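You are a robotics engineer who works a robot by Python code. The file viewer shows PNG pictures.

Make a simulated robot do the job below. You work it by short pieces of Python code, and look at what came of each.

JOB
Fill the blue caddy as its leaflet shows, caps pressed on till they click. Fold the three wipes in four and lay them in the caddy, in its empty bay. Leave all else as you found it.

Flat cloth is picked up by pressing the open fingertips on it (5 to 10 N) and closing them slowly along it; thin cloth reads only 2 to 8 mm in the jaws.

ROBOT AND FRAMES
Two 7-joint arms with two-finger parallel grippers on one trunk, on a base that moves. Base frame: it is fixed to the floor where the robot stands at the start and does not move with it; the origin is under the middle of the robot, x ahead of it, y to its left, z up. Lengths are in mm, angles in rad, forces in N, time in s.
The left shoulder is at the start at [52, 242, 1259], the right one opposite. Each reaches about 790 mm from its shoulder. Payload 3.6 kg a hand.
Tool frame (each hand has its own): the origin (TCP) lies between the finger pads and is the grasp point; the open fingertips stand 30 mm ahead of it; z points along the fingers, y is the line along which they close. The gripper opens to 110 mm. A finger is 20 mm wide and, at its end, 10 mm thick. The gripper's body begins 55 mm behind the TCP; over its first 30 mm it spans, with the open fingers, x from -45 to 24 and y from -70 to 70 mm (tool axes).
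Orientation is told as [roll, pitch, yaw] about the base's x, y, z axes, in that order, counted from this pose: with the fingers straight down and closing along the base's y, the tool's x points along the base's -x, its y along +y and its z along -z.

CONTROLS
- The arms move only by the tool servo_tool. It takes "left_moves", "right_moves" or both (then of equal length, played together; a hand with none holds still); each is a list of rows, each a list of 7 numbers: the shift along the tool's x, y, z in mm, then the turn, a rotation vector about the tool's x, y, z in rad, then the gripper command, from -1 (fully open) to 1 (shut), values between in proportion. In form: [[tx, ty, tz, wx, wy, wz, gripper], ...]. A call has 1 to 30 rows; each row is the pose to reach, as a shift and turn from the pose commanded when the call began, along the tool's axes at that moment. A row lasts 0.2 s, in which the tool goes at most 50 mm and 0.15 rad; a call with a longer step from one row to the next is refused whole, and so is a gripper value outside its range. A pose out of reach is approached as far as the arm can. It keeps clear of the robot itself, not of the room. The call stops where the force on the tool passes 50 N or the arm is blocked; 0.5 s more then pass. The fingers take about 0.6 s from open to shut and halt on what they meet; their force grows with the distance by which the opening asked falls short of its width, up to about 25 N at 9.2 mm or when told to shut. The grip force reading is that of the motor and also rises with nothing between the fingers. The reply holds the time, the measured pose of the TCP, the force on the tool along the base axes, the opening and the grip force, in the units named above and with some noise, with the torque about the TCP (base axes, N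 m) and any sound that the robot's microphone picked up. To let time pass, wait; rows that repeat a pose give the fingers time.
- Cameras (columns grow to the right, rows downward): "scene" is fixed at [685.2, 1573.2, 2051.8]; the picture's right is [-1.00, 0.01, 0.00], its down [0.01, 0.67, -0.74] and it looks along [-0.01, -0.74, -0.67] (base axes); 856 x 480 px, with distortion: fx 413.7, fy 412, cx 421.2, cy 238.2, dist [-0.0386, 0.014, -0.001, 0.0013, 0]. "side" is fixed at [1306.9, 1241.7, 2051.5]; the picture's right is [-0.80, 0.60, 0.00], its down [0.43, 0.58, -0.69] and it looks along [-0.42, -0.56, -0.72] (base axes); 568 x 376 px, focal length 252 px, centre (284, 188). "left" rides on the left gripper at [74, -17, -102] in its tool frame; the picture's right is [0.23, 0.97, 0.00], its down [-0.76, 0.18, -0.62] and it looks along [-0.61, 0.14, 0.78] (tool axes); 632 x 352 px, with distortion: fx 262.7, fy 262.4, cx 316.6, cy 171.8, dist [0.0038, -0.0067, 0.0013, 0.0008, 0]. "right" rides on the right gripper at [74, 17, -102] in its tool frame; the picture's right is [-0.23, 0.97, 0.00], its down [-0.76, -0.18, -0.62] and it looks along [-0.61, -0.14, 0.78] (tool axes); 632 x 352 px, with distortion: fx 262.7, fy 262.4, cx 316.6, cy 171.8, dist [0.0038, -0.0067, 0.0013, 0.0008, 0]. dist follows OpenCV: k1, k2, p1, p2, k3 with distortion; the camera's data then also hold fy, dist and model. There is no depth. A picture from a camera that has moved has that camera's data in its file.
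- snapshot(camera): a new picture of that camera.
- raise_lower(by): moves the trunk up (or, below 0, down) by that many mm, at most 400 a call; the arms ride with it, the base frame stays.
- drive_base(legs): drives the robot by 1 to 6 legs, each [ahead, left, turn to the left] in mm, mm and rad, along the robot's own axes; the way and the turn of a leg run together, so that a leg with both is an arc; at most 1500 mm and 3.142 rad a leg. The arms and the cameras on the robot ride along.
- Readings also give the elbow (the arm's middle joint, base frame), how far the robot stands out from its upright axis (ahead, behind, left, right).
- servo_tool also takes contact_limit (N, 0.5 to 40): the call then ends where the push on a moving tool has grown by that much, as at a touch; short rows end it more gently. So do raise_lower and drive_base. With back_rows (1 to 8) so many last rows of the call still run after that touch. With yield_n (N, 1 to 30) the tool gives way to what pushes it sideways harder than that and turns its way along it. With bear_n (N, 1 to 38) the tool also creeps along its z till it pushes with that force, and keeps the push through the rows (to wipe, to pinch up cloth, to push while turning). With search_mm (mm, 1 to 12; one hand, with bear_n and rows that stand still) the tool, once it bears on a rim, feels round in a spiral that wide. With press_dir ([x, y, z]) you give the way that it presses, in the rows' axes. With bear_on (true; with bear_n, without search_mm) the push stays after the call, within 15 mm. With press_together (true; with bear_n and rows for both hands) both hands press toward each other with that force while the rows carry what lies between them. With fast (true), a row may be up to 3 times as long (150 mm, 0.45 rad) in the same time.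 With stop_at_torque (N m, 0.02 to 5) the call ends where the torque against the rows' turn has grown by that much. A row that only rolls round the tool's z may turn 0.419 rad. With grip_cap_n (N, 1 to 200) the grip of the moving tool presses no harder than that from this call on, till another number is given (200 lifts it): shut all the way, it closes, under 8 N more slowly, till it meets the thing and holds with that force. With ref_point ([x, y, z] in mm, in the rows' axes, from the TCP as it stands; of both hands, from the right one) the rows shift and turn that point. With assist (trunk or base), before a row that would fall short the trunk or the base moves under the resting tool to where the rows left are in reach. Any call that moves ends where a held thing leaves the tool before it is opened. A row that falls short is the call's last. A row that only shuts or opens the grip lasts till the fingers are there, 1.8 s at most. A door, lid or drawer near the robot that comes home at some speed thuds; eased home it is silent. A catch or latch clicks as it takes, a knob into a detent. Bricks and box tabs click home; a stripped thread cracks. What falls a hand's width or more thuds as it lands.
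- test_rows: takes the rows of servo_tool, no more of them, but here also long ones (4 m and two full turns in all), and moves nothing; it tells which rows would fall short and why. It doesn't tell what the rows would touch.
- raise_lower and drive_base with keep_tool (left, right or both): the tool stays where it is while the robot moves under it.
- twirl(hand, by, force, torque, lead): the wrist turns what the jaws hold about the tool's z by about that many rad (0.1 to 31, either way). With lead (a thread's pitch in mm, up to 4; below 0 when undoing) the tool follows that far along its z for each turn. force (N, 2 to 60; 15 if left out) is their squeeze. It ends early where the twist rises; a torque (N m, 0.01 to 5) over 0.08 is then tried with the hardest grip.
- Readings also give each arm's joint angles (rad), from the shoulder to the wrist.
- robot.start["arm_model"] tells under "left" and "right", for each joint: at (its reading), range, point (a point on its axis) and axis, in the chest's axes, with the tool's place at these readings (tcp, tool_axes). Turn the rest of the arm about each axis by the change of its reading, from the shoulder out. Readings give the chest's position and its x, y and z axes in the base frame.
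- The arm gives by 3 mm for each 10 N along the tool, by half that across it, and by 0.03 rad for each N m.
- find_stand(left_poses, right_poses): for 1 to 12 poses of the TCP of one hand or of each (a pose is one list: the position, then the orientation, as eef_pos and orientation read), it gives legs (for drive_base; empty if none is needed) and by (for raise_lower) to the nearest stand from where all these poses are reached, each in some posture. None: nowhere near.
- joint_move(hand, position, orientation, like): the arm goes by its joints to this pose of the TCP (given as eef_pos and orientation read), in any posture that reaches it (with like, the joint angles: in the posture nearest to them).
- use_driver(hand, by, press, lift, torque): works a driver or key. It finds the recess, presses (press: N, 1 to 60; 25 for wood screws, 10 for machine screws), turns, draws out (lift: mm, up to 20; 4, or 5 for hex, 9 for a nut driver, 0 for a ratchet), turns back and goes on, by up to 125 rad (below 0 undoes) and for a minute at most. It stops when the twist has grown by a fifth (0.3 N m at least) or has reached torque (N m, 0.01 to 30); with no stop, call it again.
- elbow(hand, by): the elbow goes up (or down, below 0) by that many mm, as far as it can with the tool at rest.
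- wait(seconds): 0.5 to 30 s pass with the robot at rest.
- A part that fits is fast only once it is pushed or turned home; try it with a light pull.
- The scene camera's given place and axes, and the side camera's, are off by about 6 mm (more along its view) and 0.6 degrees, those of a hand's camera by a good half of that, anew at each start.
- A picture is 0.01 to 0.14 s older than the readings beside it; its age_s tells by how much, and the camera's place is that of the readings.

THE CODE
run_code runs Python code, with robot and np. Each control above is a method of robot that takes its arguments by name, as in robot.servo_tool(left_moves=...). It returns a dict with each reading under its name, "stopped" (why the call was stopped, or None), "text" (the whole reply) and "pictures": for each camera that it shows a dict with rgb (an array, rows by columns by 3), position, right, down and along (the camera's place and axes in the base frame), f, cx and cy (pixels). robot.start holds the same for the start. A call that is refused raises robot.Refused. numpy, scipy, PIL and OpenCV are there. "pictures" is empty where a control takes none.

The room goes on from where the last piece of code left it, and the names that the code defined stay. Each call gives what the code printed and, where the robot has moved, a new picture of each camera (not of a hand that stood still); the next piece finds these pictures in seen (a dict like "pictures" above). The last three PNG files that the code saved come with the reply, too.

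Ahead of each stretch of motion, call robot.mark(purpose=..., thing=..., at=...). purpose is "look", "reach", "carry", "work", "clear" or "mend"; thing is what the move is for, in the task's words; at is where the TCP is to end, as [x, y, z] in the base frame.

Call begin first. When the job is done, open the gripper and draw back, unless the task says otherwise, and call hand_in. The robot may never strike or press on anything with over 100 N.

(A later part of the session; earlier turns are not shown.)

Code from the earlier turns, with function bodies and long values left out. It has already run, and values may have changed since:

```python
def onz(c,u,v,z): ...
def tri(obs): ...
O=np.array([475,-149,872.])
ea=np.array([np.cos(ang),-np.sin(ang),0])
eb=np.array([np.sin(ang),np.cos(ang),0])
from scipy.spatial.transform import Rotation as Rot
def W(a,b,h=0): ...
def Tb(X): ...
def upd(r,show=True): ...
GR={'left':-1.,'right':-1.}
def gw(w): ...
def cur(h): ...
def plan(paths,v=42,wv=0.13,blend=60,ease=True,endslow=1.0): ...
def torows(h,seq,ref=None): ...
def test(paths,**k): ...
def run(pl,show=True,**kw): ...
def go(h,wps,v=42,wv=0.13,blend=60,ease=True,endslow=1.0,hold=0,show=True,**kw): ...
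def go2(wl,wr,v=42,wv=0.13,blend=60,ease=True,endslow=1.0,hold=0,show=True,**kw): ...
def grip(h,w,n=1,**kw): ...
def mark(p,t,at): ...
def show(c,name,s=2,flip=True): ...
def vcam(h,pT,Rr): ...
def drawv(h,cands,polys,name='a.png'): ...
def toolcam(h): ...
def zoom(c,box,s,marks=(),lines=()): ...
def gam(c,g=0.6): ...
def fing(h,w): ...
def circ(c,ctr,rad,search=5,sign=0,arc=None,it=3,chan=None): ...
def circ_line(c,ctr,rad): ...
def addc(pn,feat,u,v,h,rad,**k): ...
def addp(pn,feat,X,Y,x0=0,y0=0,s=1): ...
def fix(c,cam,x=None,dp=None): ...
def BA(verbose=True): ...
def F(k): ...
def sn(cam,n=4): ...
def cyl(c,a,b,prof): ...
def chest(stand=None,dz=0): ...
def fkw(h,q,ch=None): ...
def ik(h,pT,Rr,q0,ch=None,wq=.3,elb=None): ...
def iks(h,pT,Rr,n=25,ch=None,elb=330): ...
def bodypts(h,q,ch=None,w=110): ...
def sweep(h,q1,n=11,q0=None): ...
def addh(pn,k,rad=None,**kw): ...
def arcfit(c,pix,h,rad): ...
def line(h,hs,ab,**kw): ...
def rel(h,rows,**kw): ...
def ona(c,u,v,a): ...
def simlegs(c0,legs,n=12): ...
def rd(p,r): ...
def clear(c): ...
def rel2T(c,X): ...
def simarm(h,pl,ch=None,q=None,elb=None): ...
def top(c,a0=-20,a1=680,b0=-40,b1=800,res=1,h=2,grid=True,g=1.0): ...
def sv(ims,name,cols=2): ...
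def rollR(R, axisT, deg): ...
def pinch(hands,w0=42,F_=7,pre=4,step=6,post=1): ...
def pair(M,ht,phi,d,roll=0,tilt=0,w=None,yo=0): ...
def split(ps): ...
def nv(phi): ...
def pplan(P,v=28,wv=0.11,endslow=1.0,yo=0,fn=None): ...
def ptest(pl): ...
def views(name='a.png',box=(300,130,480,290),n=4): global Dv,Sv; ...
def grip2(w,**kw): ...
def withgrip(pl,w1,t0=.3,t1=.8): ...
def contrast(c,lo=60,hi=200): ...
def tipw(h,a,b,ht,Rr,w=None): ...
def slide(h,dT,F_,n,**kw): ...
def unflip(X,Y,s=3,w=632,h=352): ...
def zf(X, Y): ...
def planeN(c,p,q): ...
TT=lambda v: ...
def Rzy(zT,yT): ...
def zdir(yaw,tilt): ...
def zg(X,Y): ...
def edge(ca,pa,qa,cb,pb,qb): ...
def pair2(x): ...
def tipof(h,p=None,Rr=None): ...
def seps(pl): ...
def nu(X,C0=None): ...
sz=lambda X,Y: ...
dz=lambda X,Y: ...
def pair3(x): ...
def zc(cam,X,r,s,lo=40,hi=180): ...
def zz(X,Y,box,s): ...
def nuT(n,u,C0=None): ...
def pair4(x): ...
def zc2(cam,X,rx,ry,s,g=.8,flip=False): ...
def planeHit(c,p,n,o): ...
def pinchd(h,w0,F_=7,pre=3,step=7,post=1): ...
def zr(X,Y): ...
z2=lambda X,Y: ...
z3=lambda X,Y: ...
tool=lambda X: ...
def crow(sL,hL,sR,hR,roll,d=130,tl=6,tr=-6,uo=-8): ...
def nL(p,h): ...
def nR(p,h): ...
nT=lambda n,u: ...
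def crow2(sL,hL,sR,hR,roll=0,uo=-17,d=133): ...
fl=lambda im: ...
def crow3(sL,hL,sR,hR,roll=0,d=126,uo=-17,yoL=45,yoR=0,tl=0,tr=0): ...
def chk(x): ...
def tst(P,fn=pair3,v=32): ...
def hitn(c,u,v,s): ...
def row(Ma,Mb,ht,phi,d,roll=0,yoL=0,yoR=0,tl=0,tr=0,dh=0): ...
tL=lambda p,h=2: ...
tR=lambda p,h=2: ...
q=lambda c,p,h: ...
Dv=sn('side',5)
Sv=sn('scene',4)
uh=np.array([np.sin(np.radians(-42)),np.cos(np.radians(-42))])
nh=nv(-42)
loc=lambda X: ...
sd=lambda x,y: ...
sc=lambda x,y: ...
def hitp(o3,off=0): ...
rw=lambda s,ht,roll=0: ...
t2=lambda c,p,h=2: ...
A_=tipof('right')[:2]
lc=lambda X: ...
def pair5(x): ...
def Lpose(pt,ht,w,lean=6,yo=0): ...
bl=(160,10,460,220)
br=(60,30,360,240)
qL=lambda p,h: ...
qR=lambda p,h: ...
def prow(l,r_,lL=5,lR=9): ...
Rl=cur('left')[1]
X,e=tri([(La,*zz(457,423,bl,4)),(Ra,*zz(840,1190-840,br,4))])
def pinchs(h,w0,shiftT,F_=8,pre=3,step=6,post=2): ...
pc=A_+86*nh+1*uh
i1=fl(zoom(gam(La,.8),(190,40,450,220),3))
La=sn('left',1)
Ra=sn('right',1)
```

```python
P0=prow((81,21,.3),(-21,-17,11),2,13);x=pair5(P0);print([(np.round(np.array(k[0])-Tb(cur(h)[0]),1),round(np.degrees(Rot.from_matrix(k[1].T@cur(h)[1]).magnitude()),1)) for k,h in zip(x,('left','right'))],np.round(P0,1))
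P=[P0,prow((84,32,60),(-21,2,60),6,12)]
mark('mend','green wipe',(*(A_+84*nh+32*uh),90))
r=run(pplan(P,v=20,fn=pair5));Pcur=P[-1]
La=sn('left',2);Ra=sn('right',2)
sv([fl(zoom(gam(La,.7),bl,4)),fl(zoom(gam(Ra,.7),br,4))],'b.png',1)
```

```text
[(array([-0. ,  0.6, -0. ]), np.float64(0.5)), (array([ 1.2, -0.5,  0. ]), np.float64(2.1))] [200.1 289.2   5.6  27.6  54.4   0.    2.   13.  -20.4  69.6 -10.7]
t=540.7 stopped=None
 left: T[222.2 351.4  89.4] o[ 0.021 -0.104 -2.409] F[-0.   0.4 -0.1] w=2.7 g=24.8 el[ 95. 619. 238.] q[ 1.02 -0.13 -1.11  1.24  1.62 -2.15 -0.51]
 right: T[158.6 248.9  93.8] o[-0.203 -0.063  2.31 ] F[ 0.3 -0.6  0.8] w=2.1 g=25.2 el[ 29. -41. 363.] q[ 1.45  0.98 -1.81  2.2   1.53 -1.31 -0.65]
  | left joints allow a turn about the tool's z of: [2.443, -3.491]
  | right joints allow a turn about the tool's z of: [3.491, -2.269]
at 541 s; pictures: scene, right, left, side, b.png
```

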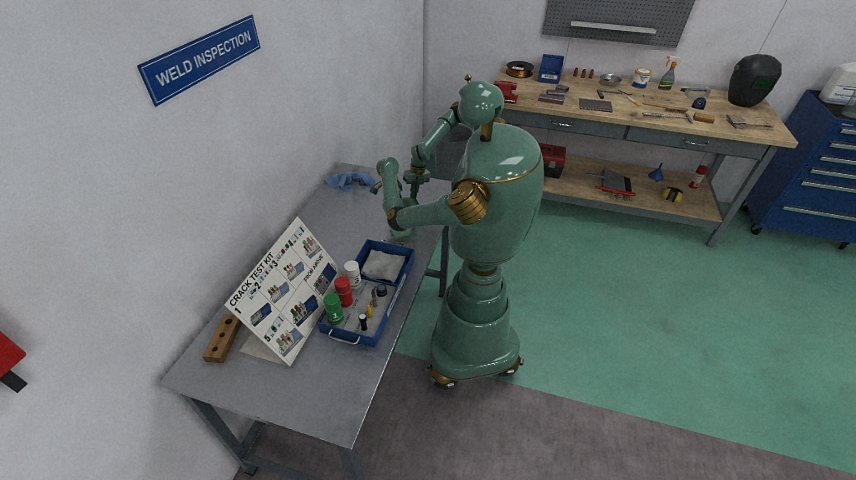

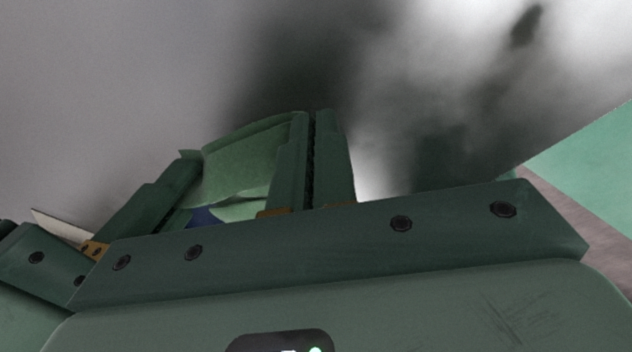

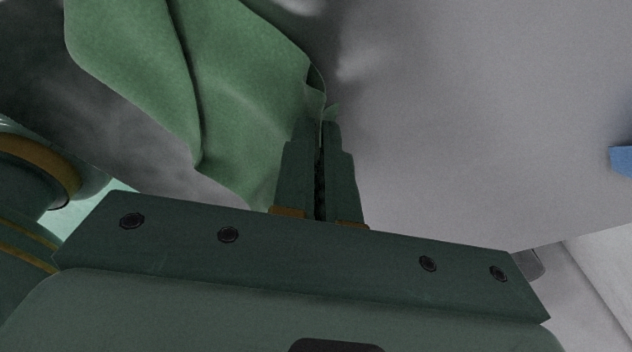

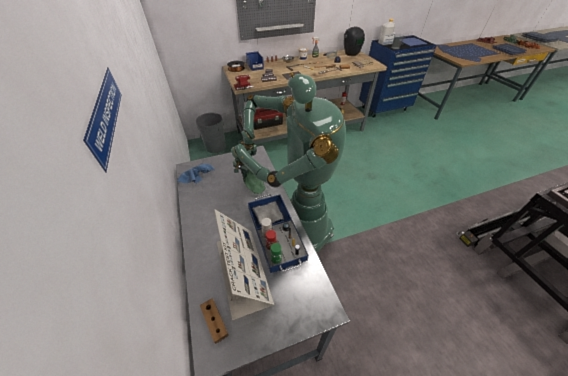

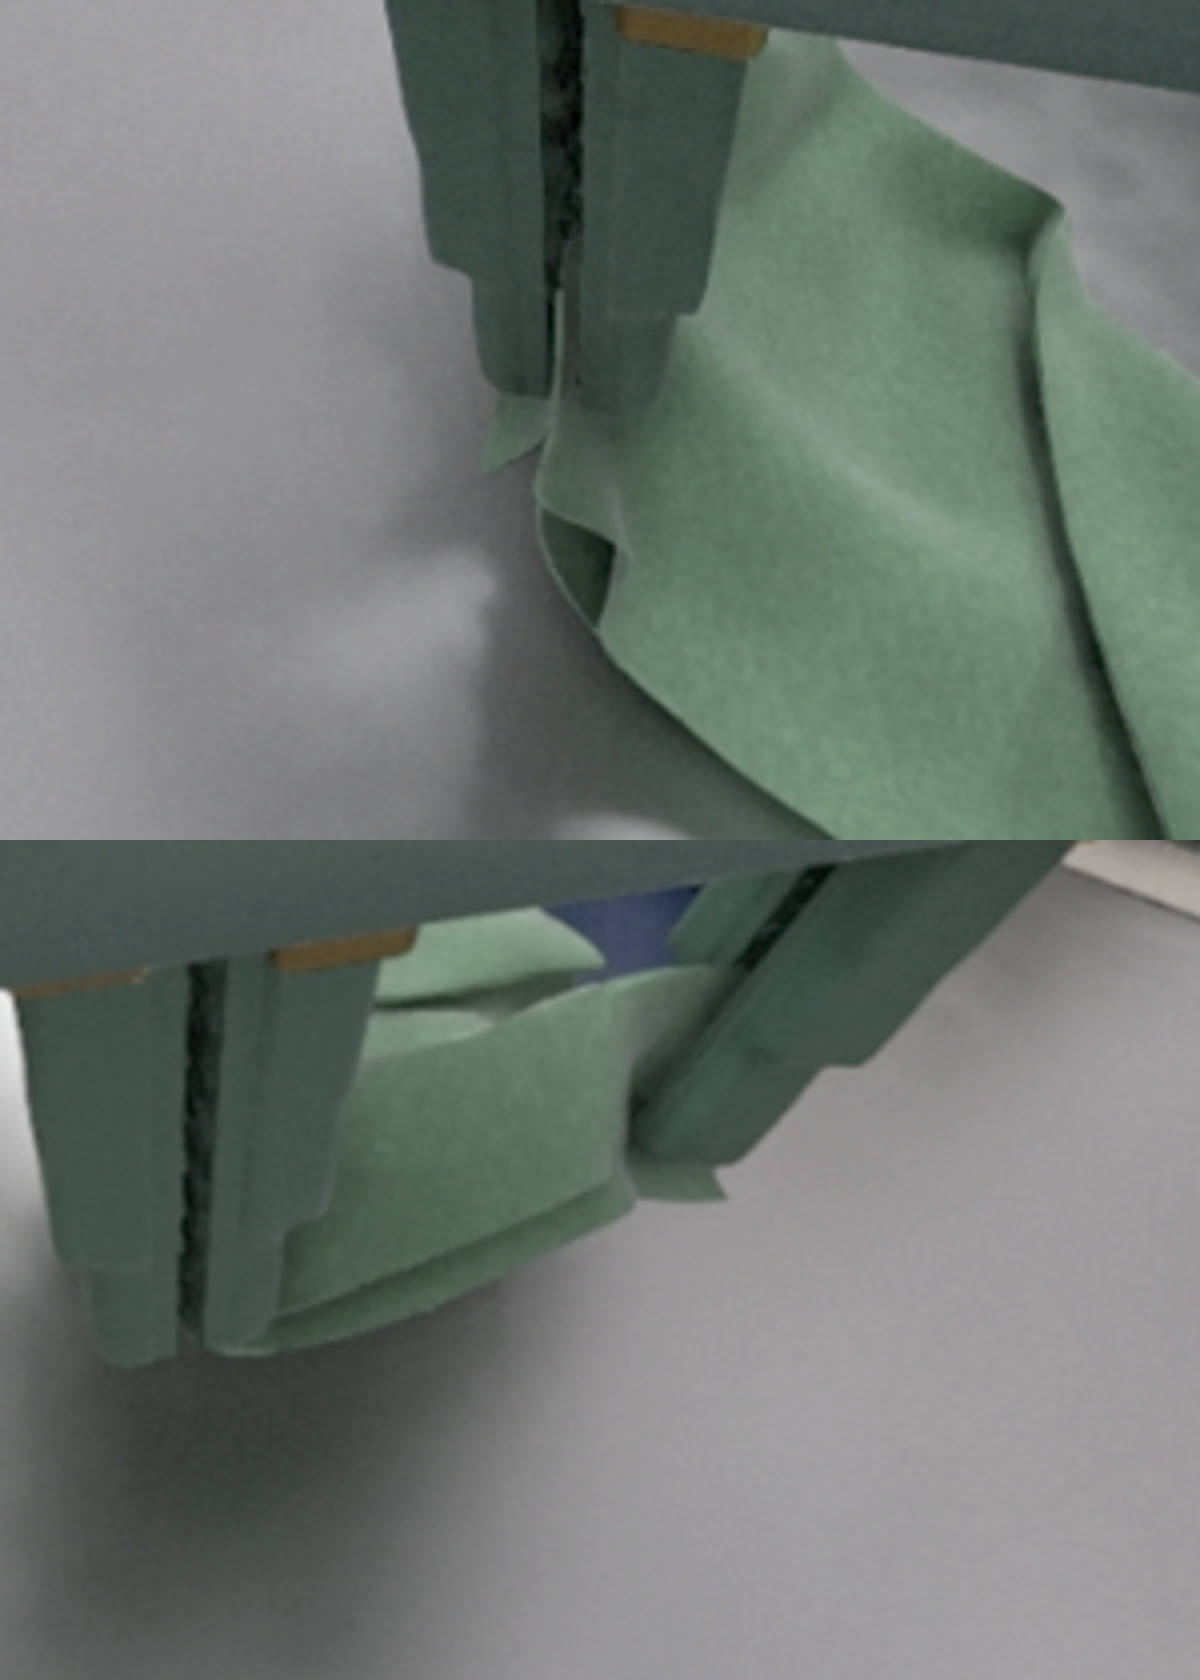

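```python
print(np.round(Pcur,1))
P=[Pcur,[175,350,150,27,53.5,2,6,12,-12,72,-15],[180,420,260,18,52.5,6,6,12,-8,70,-30],[195,460,325,10,52,10,6,12,-5,68,-32]]
pl=pplan(P,v=28,fn=pair5,endslow=1.5);print(seps(pl))
if ptest(pl):
    mark('carry','green wipe',(204,511,340))
    r=run(pl);Pcur=P[-1]
    La=sn('left',1);Ra=sn('right',1)
    sv([fl(zoom(gam(La,.8),(0,0,632,352),2)),fl(zoom(gam(Ra,.8),(0,0,632,352),2))],'b.png',1)
    views('a.png',(330,130,480,290))
```

```text
[191.2 301.4  60.   32.1  54.6   0.    6.   12.  -15.9  74.1   0. ]
[109. 109. 108. 108. 108. 108. 109. 109. 109. 109. 109. 109. 109. 109.]
14 rows: every row is in reach
t=544.0 stopped=None
 left: T[199.5 517.2 341.7] o[ 0.183 -0.092 -1.851] F[0.4 0.3 0.2] w=2.7 g=24.8 el[131. 807. 416.] q[ 1.63  0.48 -1.14  1.99  2.4  -2.28  0.47]
 right: T[180.  405.8 374.1] o[-0.256  0.087  2.587] F[ 0.1 -0.7  0.5] w=2.1 g=24.5 el[103.  87. 535.] q[ 2.1   0.47 -1.56  2.    2.33 -1.71 -0.54]
  | left joints allow a turn about the tool's z of: [3.84, -3.665]
  | right joints allow a turn about the tool's z of: [4.363, -3.142]
at 545 s; pictures: scene, right, left, side, b.png, a.png
```

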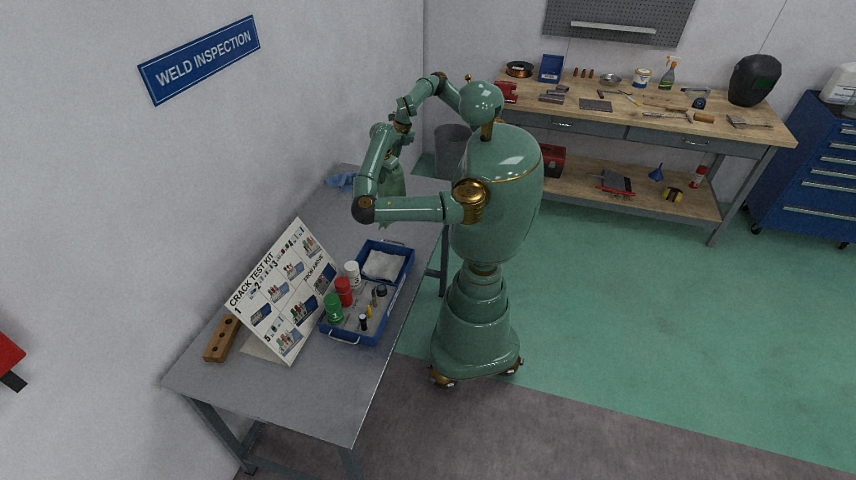

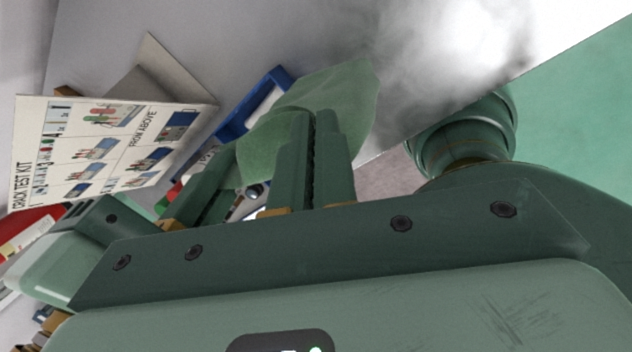

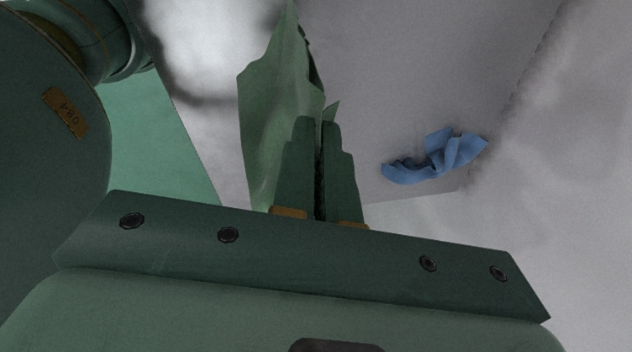

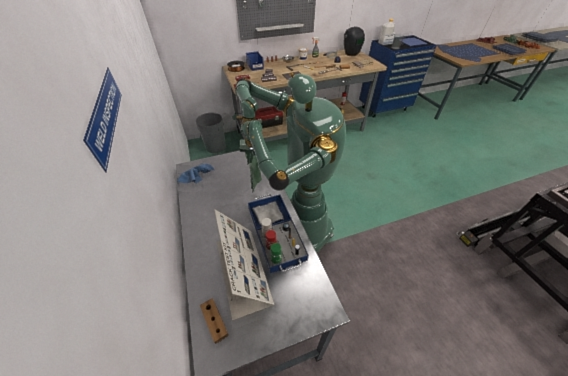

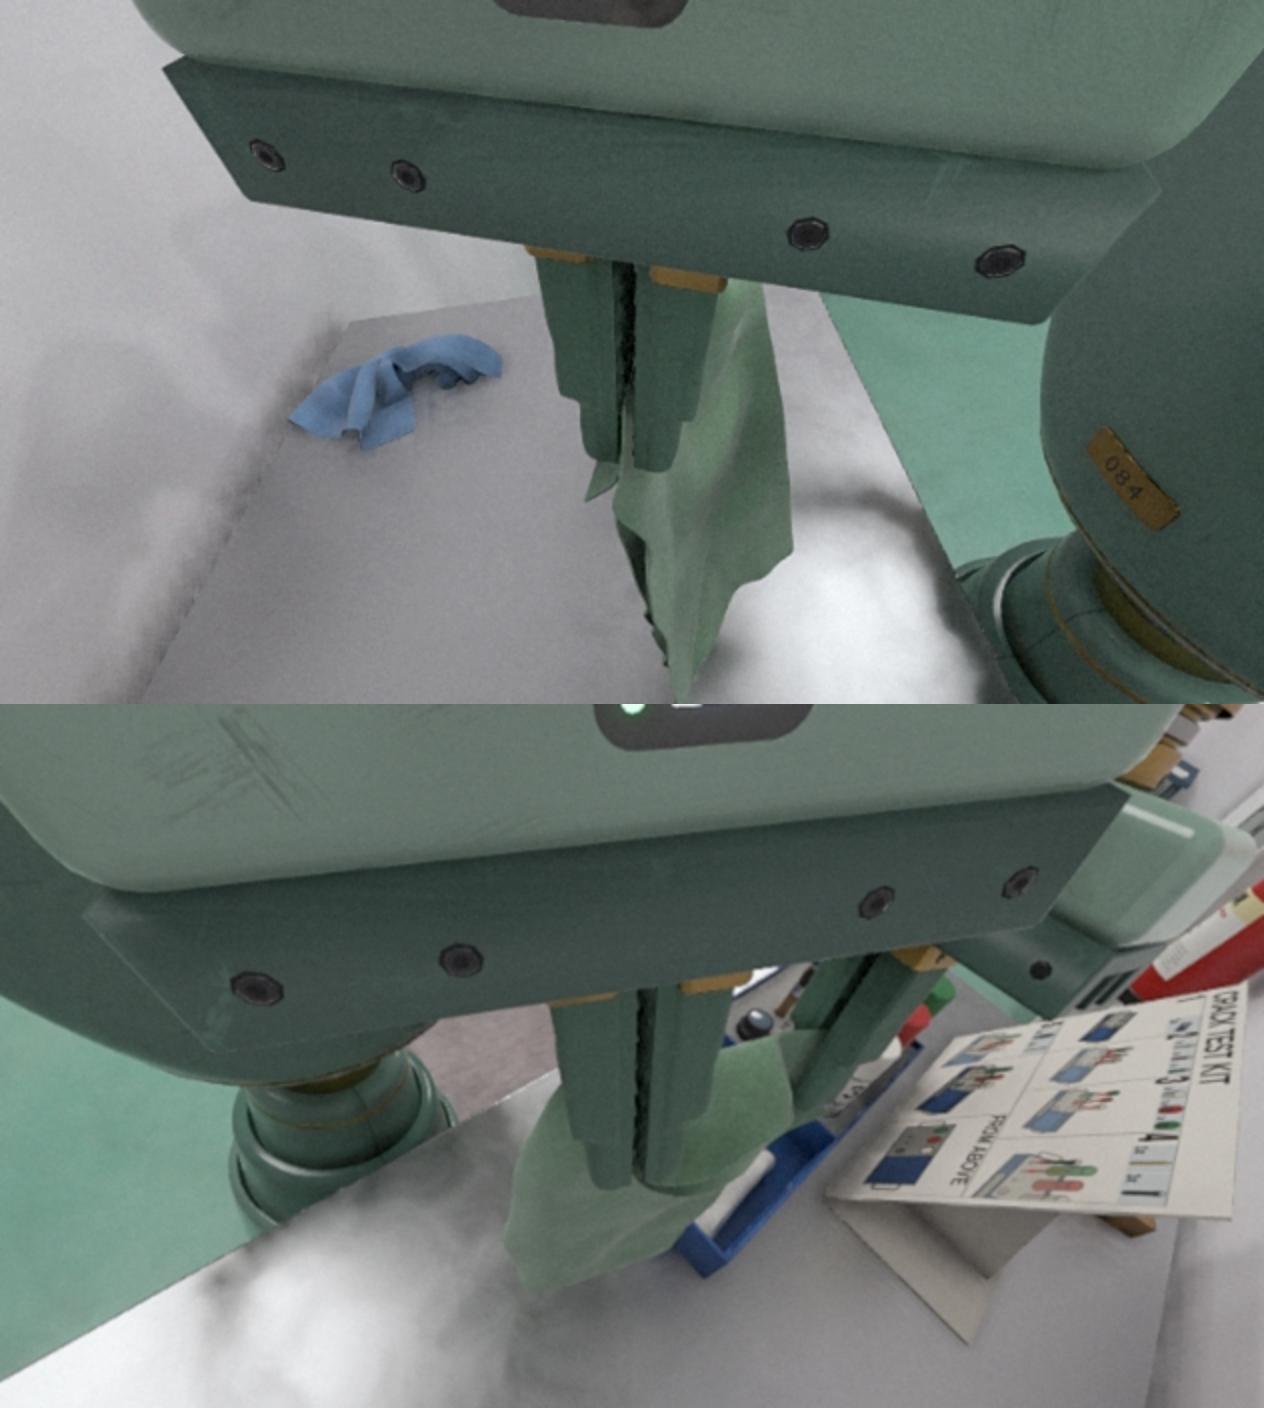

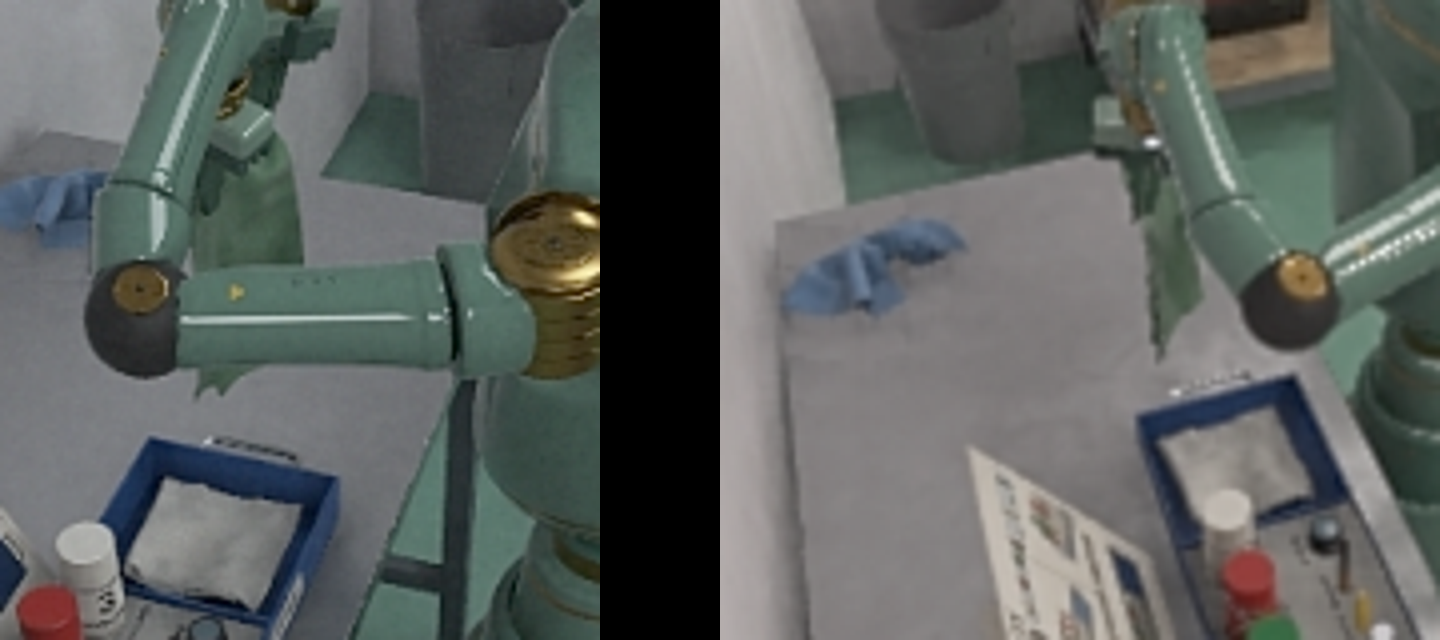

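```python
La=sn('left',2);Ra=sn('right',2)
sv([fl(zoom(gam(La,.8),(220,0,360,150),6)),fl(zoom(gam(Ra,.8),(220,40,400,200),5))],'b.png',2)
sv([zoom(gam(Dv,.7),(235,145,275,200),16),zoom(gam(Sv,.7),(365,150,420,240),10)],'a.png')
```

```text
at 545 s; pictures: b.png, a.png
```

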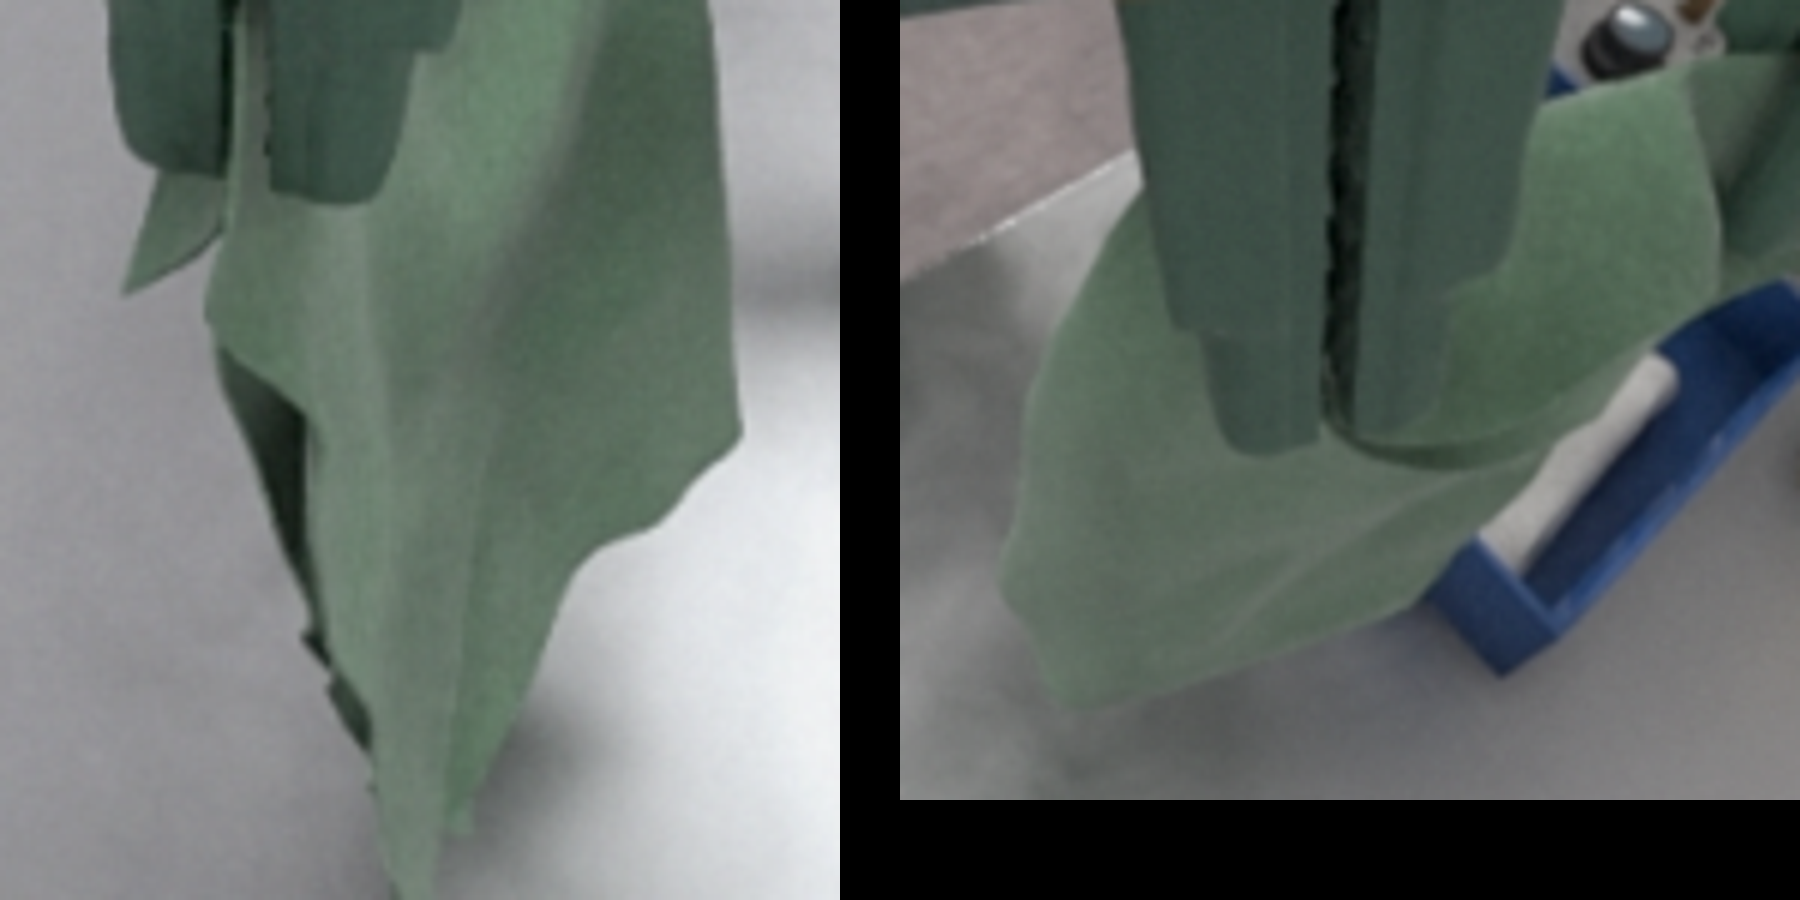

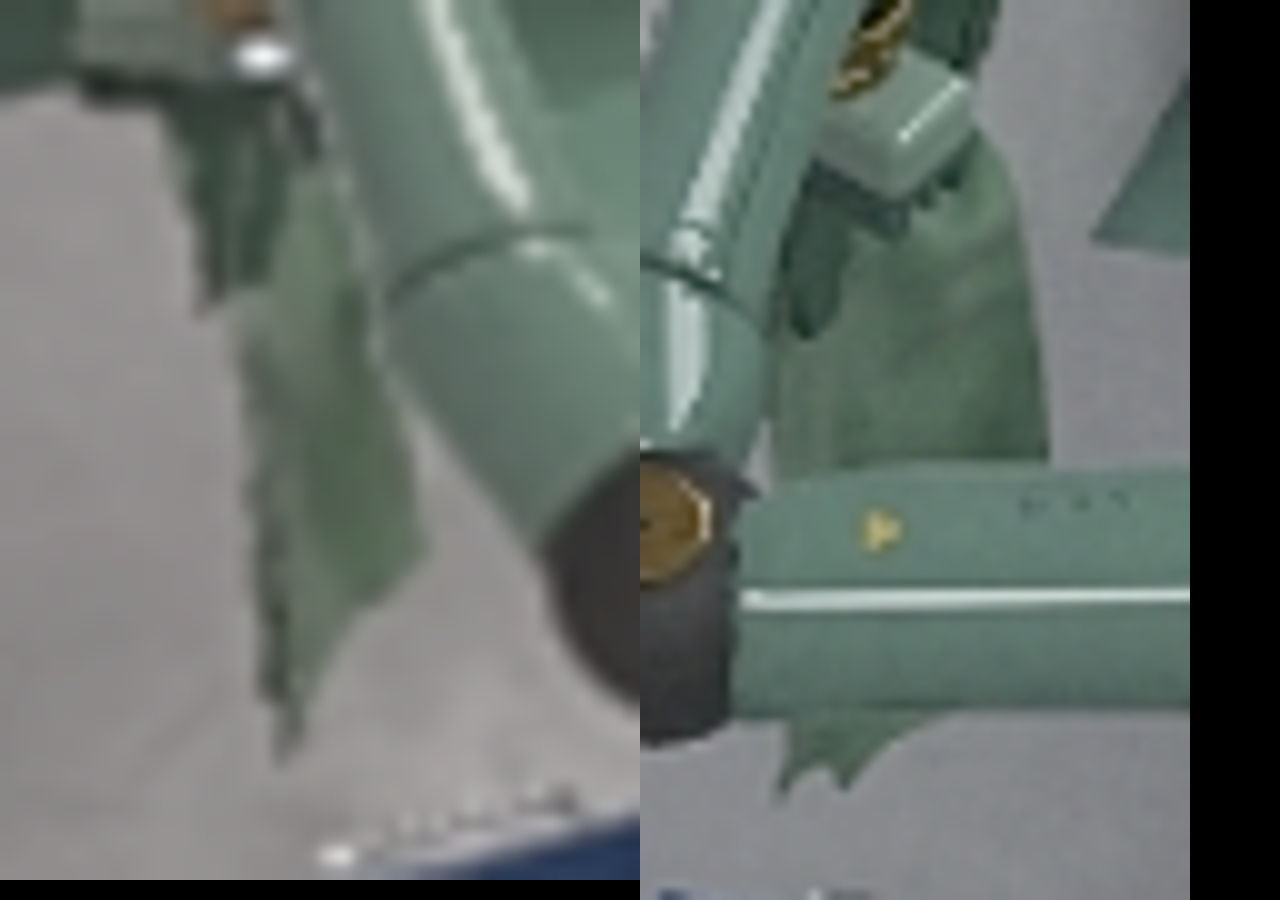

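```python
Mh=np.array([195.,460.]);n10=nv(10);u10=np.array([np.sin(np.radians(10)),np.cos(np.radians(10))])
loc=lambda X:np.array([(Tb(X)[:2]-Mh)@n10,(Tb(X)[:2]-Mh)@u10,Tb(X)[2]]).round()
l_=lambda x,y:(La,*zz(x,y,(220,0,360,150),6));r__=lambda x,y:(Ra,*zz(x-900,y,(220,40,400,200),5))
sd=lambda x,y:(Dv,235+x/16-.5,145+y/16-.5);sc=lambda x,y:(Sv,365+(x-640)/10-.5,150+y/10-.5)
for nm,obs in [('B',[l_(742,435),sd(425,548),r__(1002,590)]),('B2',[l_(742,435),sd(425,548)]),('B3',[l_(742,435),r__(1070,710)]),('c3',[l_(418,925),sd(282,760),sc(780,798)]),('c4',[l_(465,835),sc(845,790)])]:
    X,e=tri(obs);print(nm,loc(X),np.round(e))
print(loc(W(*tipof('left'))),loc(W(*tipof('right'))))
```

```text
B [-59. -34.  82.] [6. 4. 3.]
B2 [-59. -21. 100.] [3. 3.]
B3 [-42. -33.  72.] [22. 22.]
c3 [ 7. 74. 87.] [7. 3. 6.]
c4 [-5. 54. 78.] [1. 1.]
[ -0.  54. 309.] [ -0. -50. 341.]
at 545 s; pictures: none, as the robot has not moved
```

```python
X,e=tri([(Sv,298,217),(Dv,215,210)]);print('leaflet top right',Tb(X).round(),e)
P=[Pcur,[265,565,332,-2,52,18,6,12,-6,72,-32],[318,645,305,-12,52,25,6,12,-12,75,-32],[312,650,280,-12,52,25,6,12,-12,75,-32]]
P2=[P[-1],[250,652,262,-10,52,18,6,12,-10,78,-32],[190,653,232,-8,52,9,6,12,-8,80,-32],[130,653,190,-5,52,-1,6,12,-5,82,-32],[72,653,148,0,52,-10,6,12,0,85,-32]]
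P3=[P2[-1],[95,653,140,-3,52,-7,6,12,-3,83,-30],[138,653,118,-9,52.5,0,6,12,-9,79,-24],[175,653,80,-15,53.5,5,6,12,-15,74,-12],[198,653,44,-19,54,6,5,12,-19,71,0]]
pl=pplan(P+P2[1:]+P3[1:],v=30,fn=pair5);ptest(pl)
```

```text
leaflet top right [438. 741. 259.] [1.756544246529668, 1.7565442465298768]
26 rows: every row is in reach
at 545 s; pictures: scene, side
```

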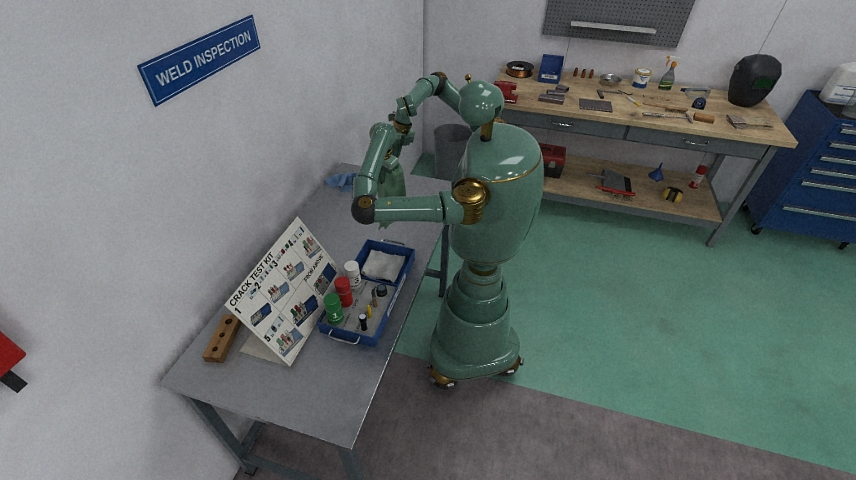

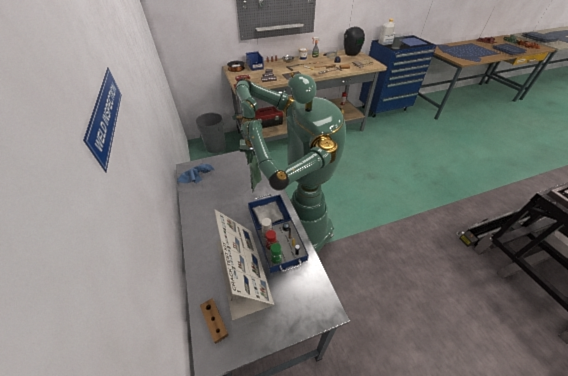

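```python
mark('carry','green wipe',(301,701,290))
run(pplan(P,v=26,fn=pair5,endslow=1.5),False)
Sv1=sn('scene',1);Dv1=sn('side',1)
mark('work','green wipe',(72,705,162))
r=run(pplan(P2,v=20,fn=pair5));Pcur=P2[-1]
La=sn('left',2);Ra=sn('right',2)
sv([fl(zoom(gam(La,.8),(0,0,632,352),2)),fl(zoom(gam(Ra,.8),(0,0,632,352),2))],'b.png',1)
Sv=sn('scene',3);Dv=sn('side',3)
sv([zoom(gam(Sv1,.8),(335,195,425,295),7),zoom(gam(Dv1,.8),(235,170,300,240),10),zoom(gam(Sv,.8),(335,195,425,295),7),zoom(gam(Dv,.8),(235,170,300,240),10)],'a.png')
```

```text
t=551.8 stopped=None
 left: T[ 76.  707.3 165.7] o[-0.176 -0.103 -1.547] F[0.6 0.2 0.3] w=2.7 g=24.9 el[-48. 970. 331.] q[ 0.9   1.21 -0.97  2.39  2.19 -2.03  0.24]
 right: T[ 76.4 595.2 198.2] o[-0.192 -0.194  3.053] F[0.1 0.6 0.5] w=2.1 g=25.4 el[146. 269. 398.] q[ 1.62 -0.12 -1.63  1.68  2.09 -1.52 -0.81]
  | left joints allow a turn about the tool's z of: [3.665, -2.793]
  | right joints allow a turn about the tool's z of: [4.538, -2.443]
at 552 s; pictures: scene, right, left, side, b.png, a.png
```

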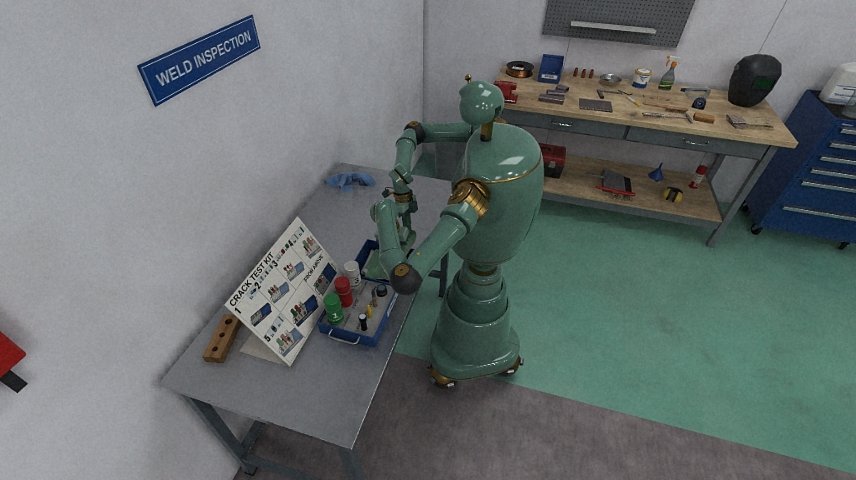

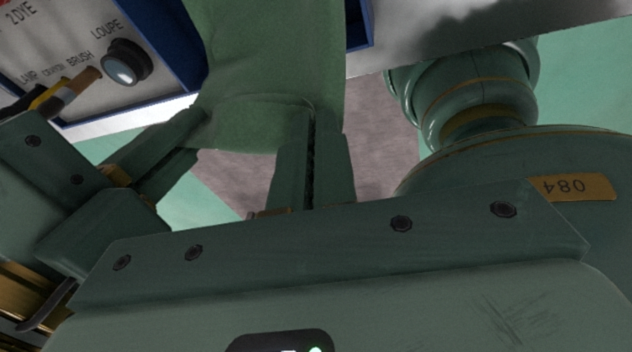

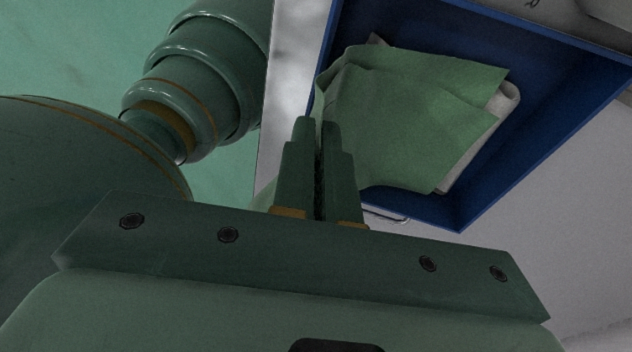

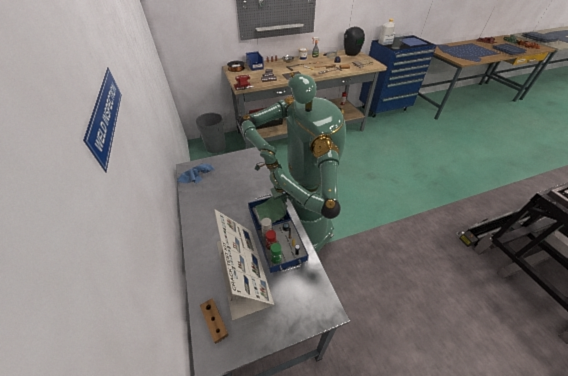

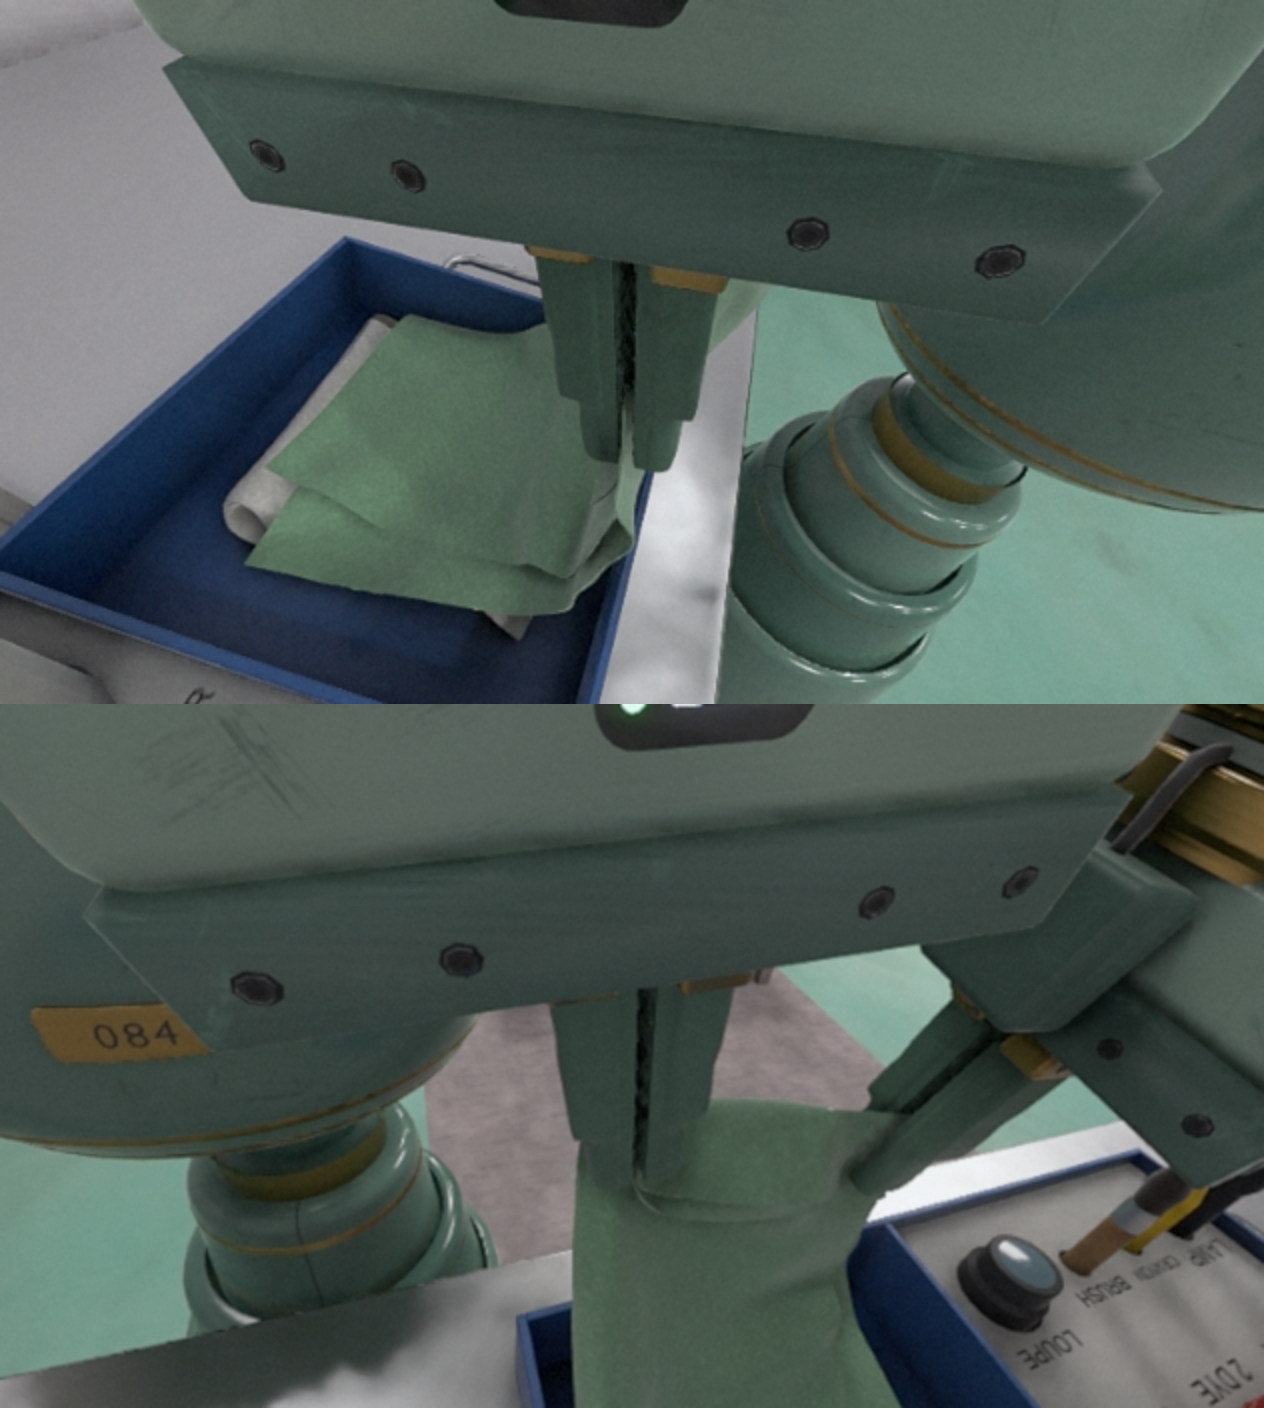

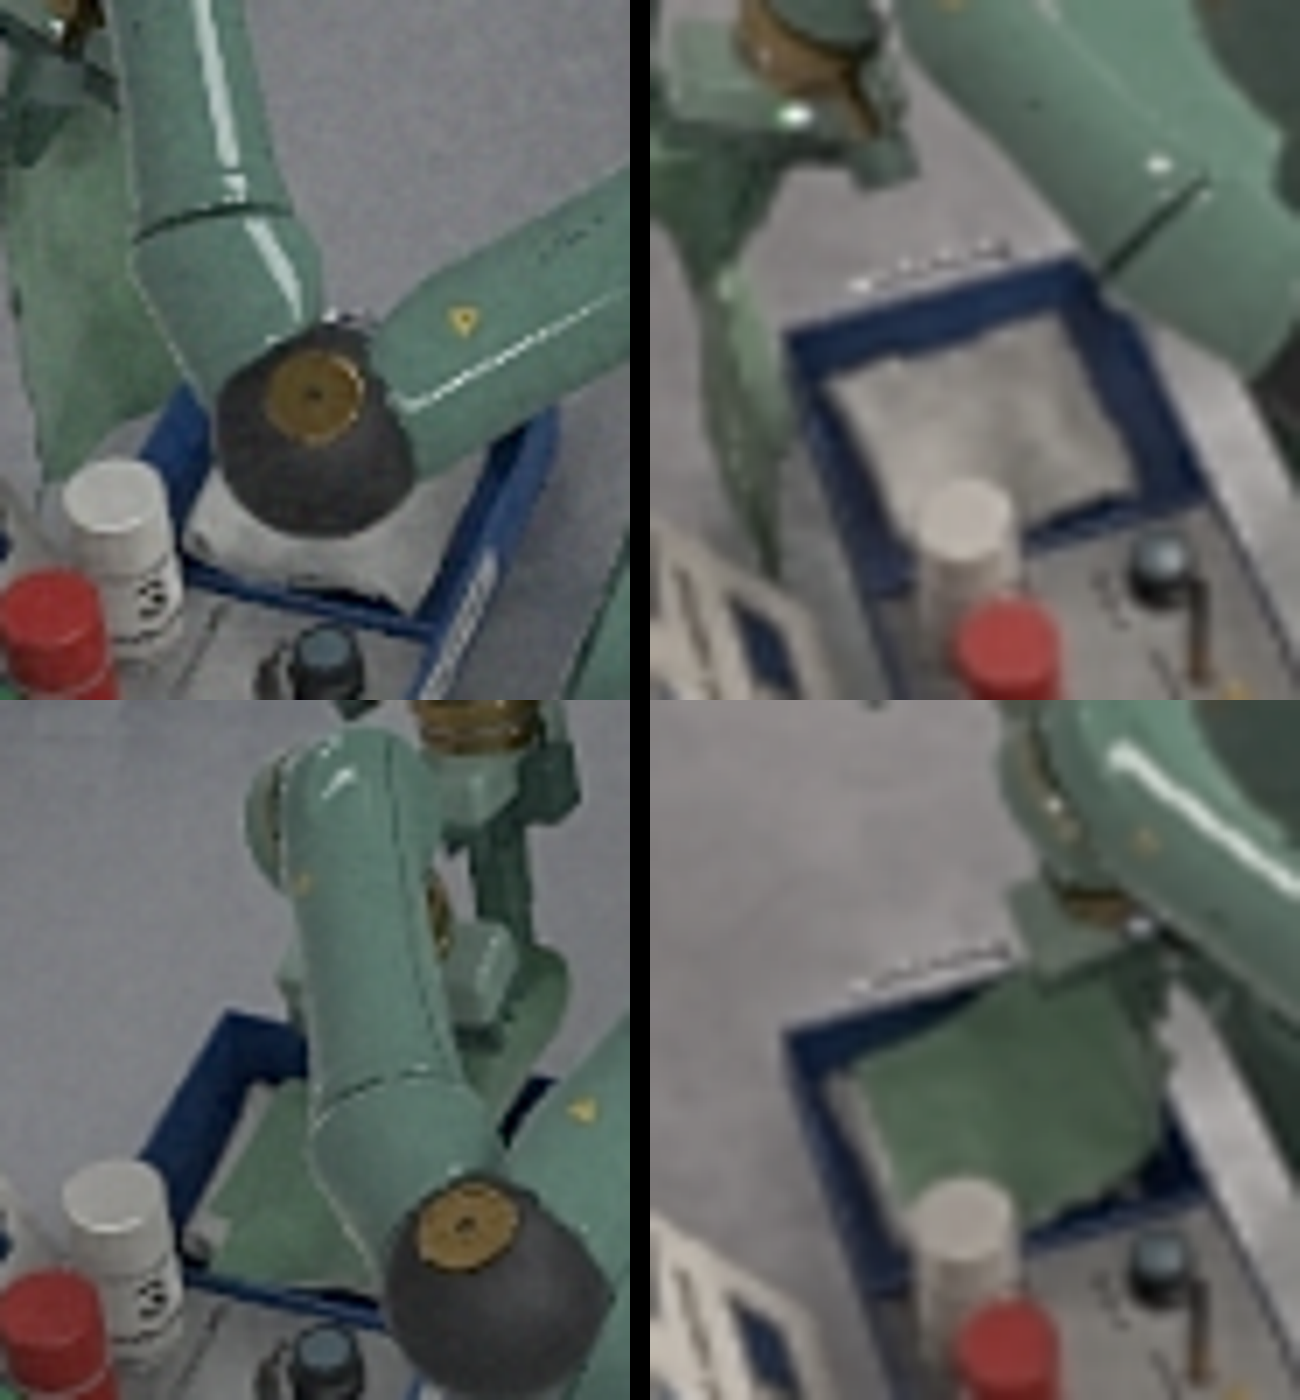

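```python
t2=lambda c,p,h=2:Tb(onz(c,*unflip(*p,2),O[2]+h)).round()
for nm,p,hs in [('B',(408,315),(25,35)),('c upper',(268,467),(28,38)),('c lower',(246,564),(25,35)),('fold edge',(500,336),(25,35)),('side low',(400,595),(22,32)),('side up',(450,548),(25,35)),('bend',(560,612),(30,45)),('white far',(225,510),(20,)),('white corner',(520,638),(10,)),('caddy corner',(347,238),(53,))]:
    print(nm,[t2(La,p,h) for h in hs])
X,e=tri([(La,*unflip(408,315,2)),(Dv,235+(850-650)/10-.5,170+(1065-700)/10-.5)]);print(Tb(X).round(),e)
X,e=tri([(La,*unflip(268,467,2)),(Sv,335+200/7-.5,195+(1215-700)/7-.5)]);print(Tb(X).round(),e)
sv([top(La,40,280,560,800,.3,h=30,g=.7)],'b.png',1)
```

```text
B [array([213., 590.,  25.]), array([207., 598.,  35.])]
c upper [array([216., 701.,  28.]), array([210., 705.,  38.])]
c lower [array([198., 739.,  25.]), array([193., 742.,  35.])]
fold edge [array([158., 584.,  25.]), array([155., 592.,  35.])]
side low [array([138., 732.,  22.]), array([136., 734.,  32.])]
side up [array([128., 709.,  25.]), array([126., 713.,  35.])]
bend [array([ 74., 722.,  30.]), array([ 74., 726.,  45.])]
white far [array([224., 721.,  20.])]
white corner [array([ 87., 730.,  10.])]
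caddy corner [array([256., 572.,  53.])]
[221. 577.  11.] [0.7287093545511754, 0.7287093545510396]
[229. 694.  10.] [1.435666930703438, 1.4356669307031644]
at 552 s; pictures: b.png
```

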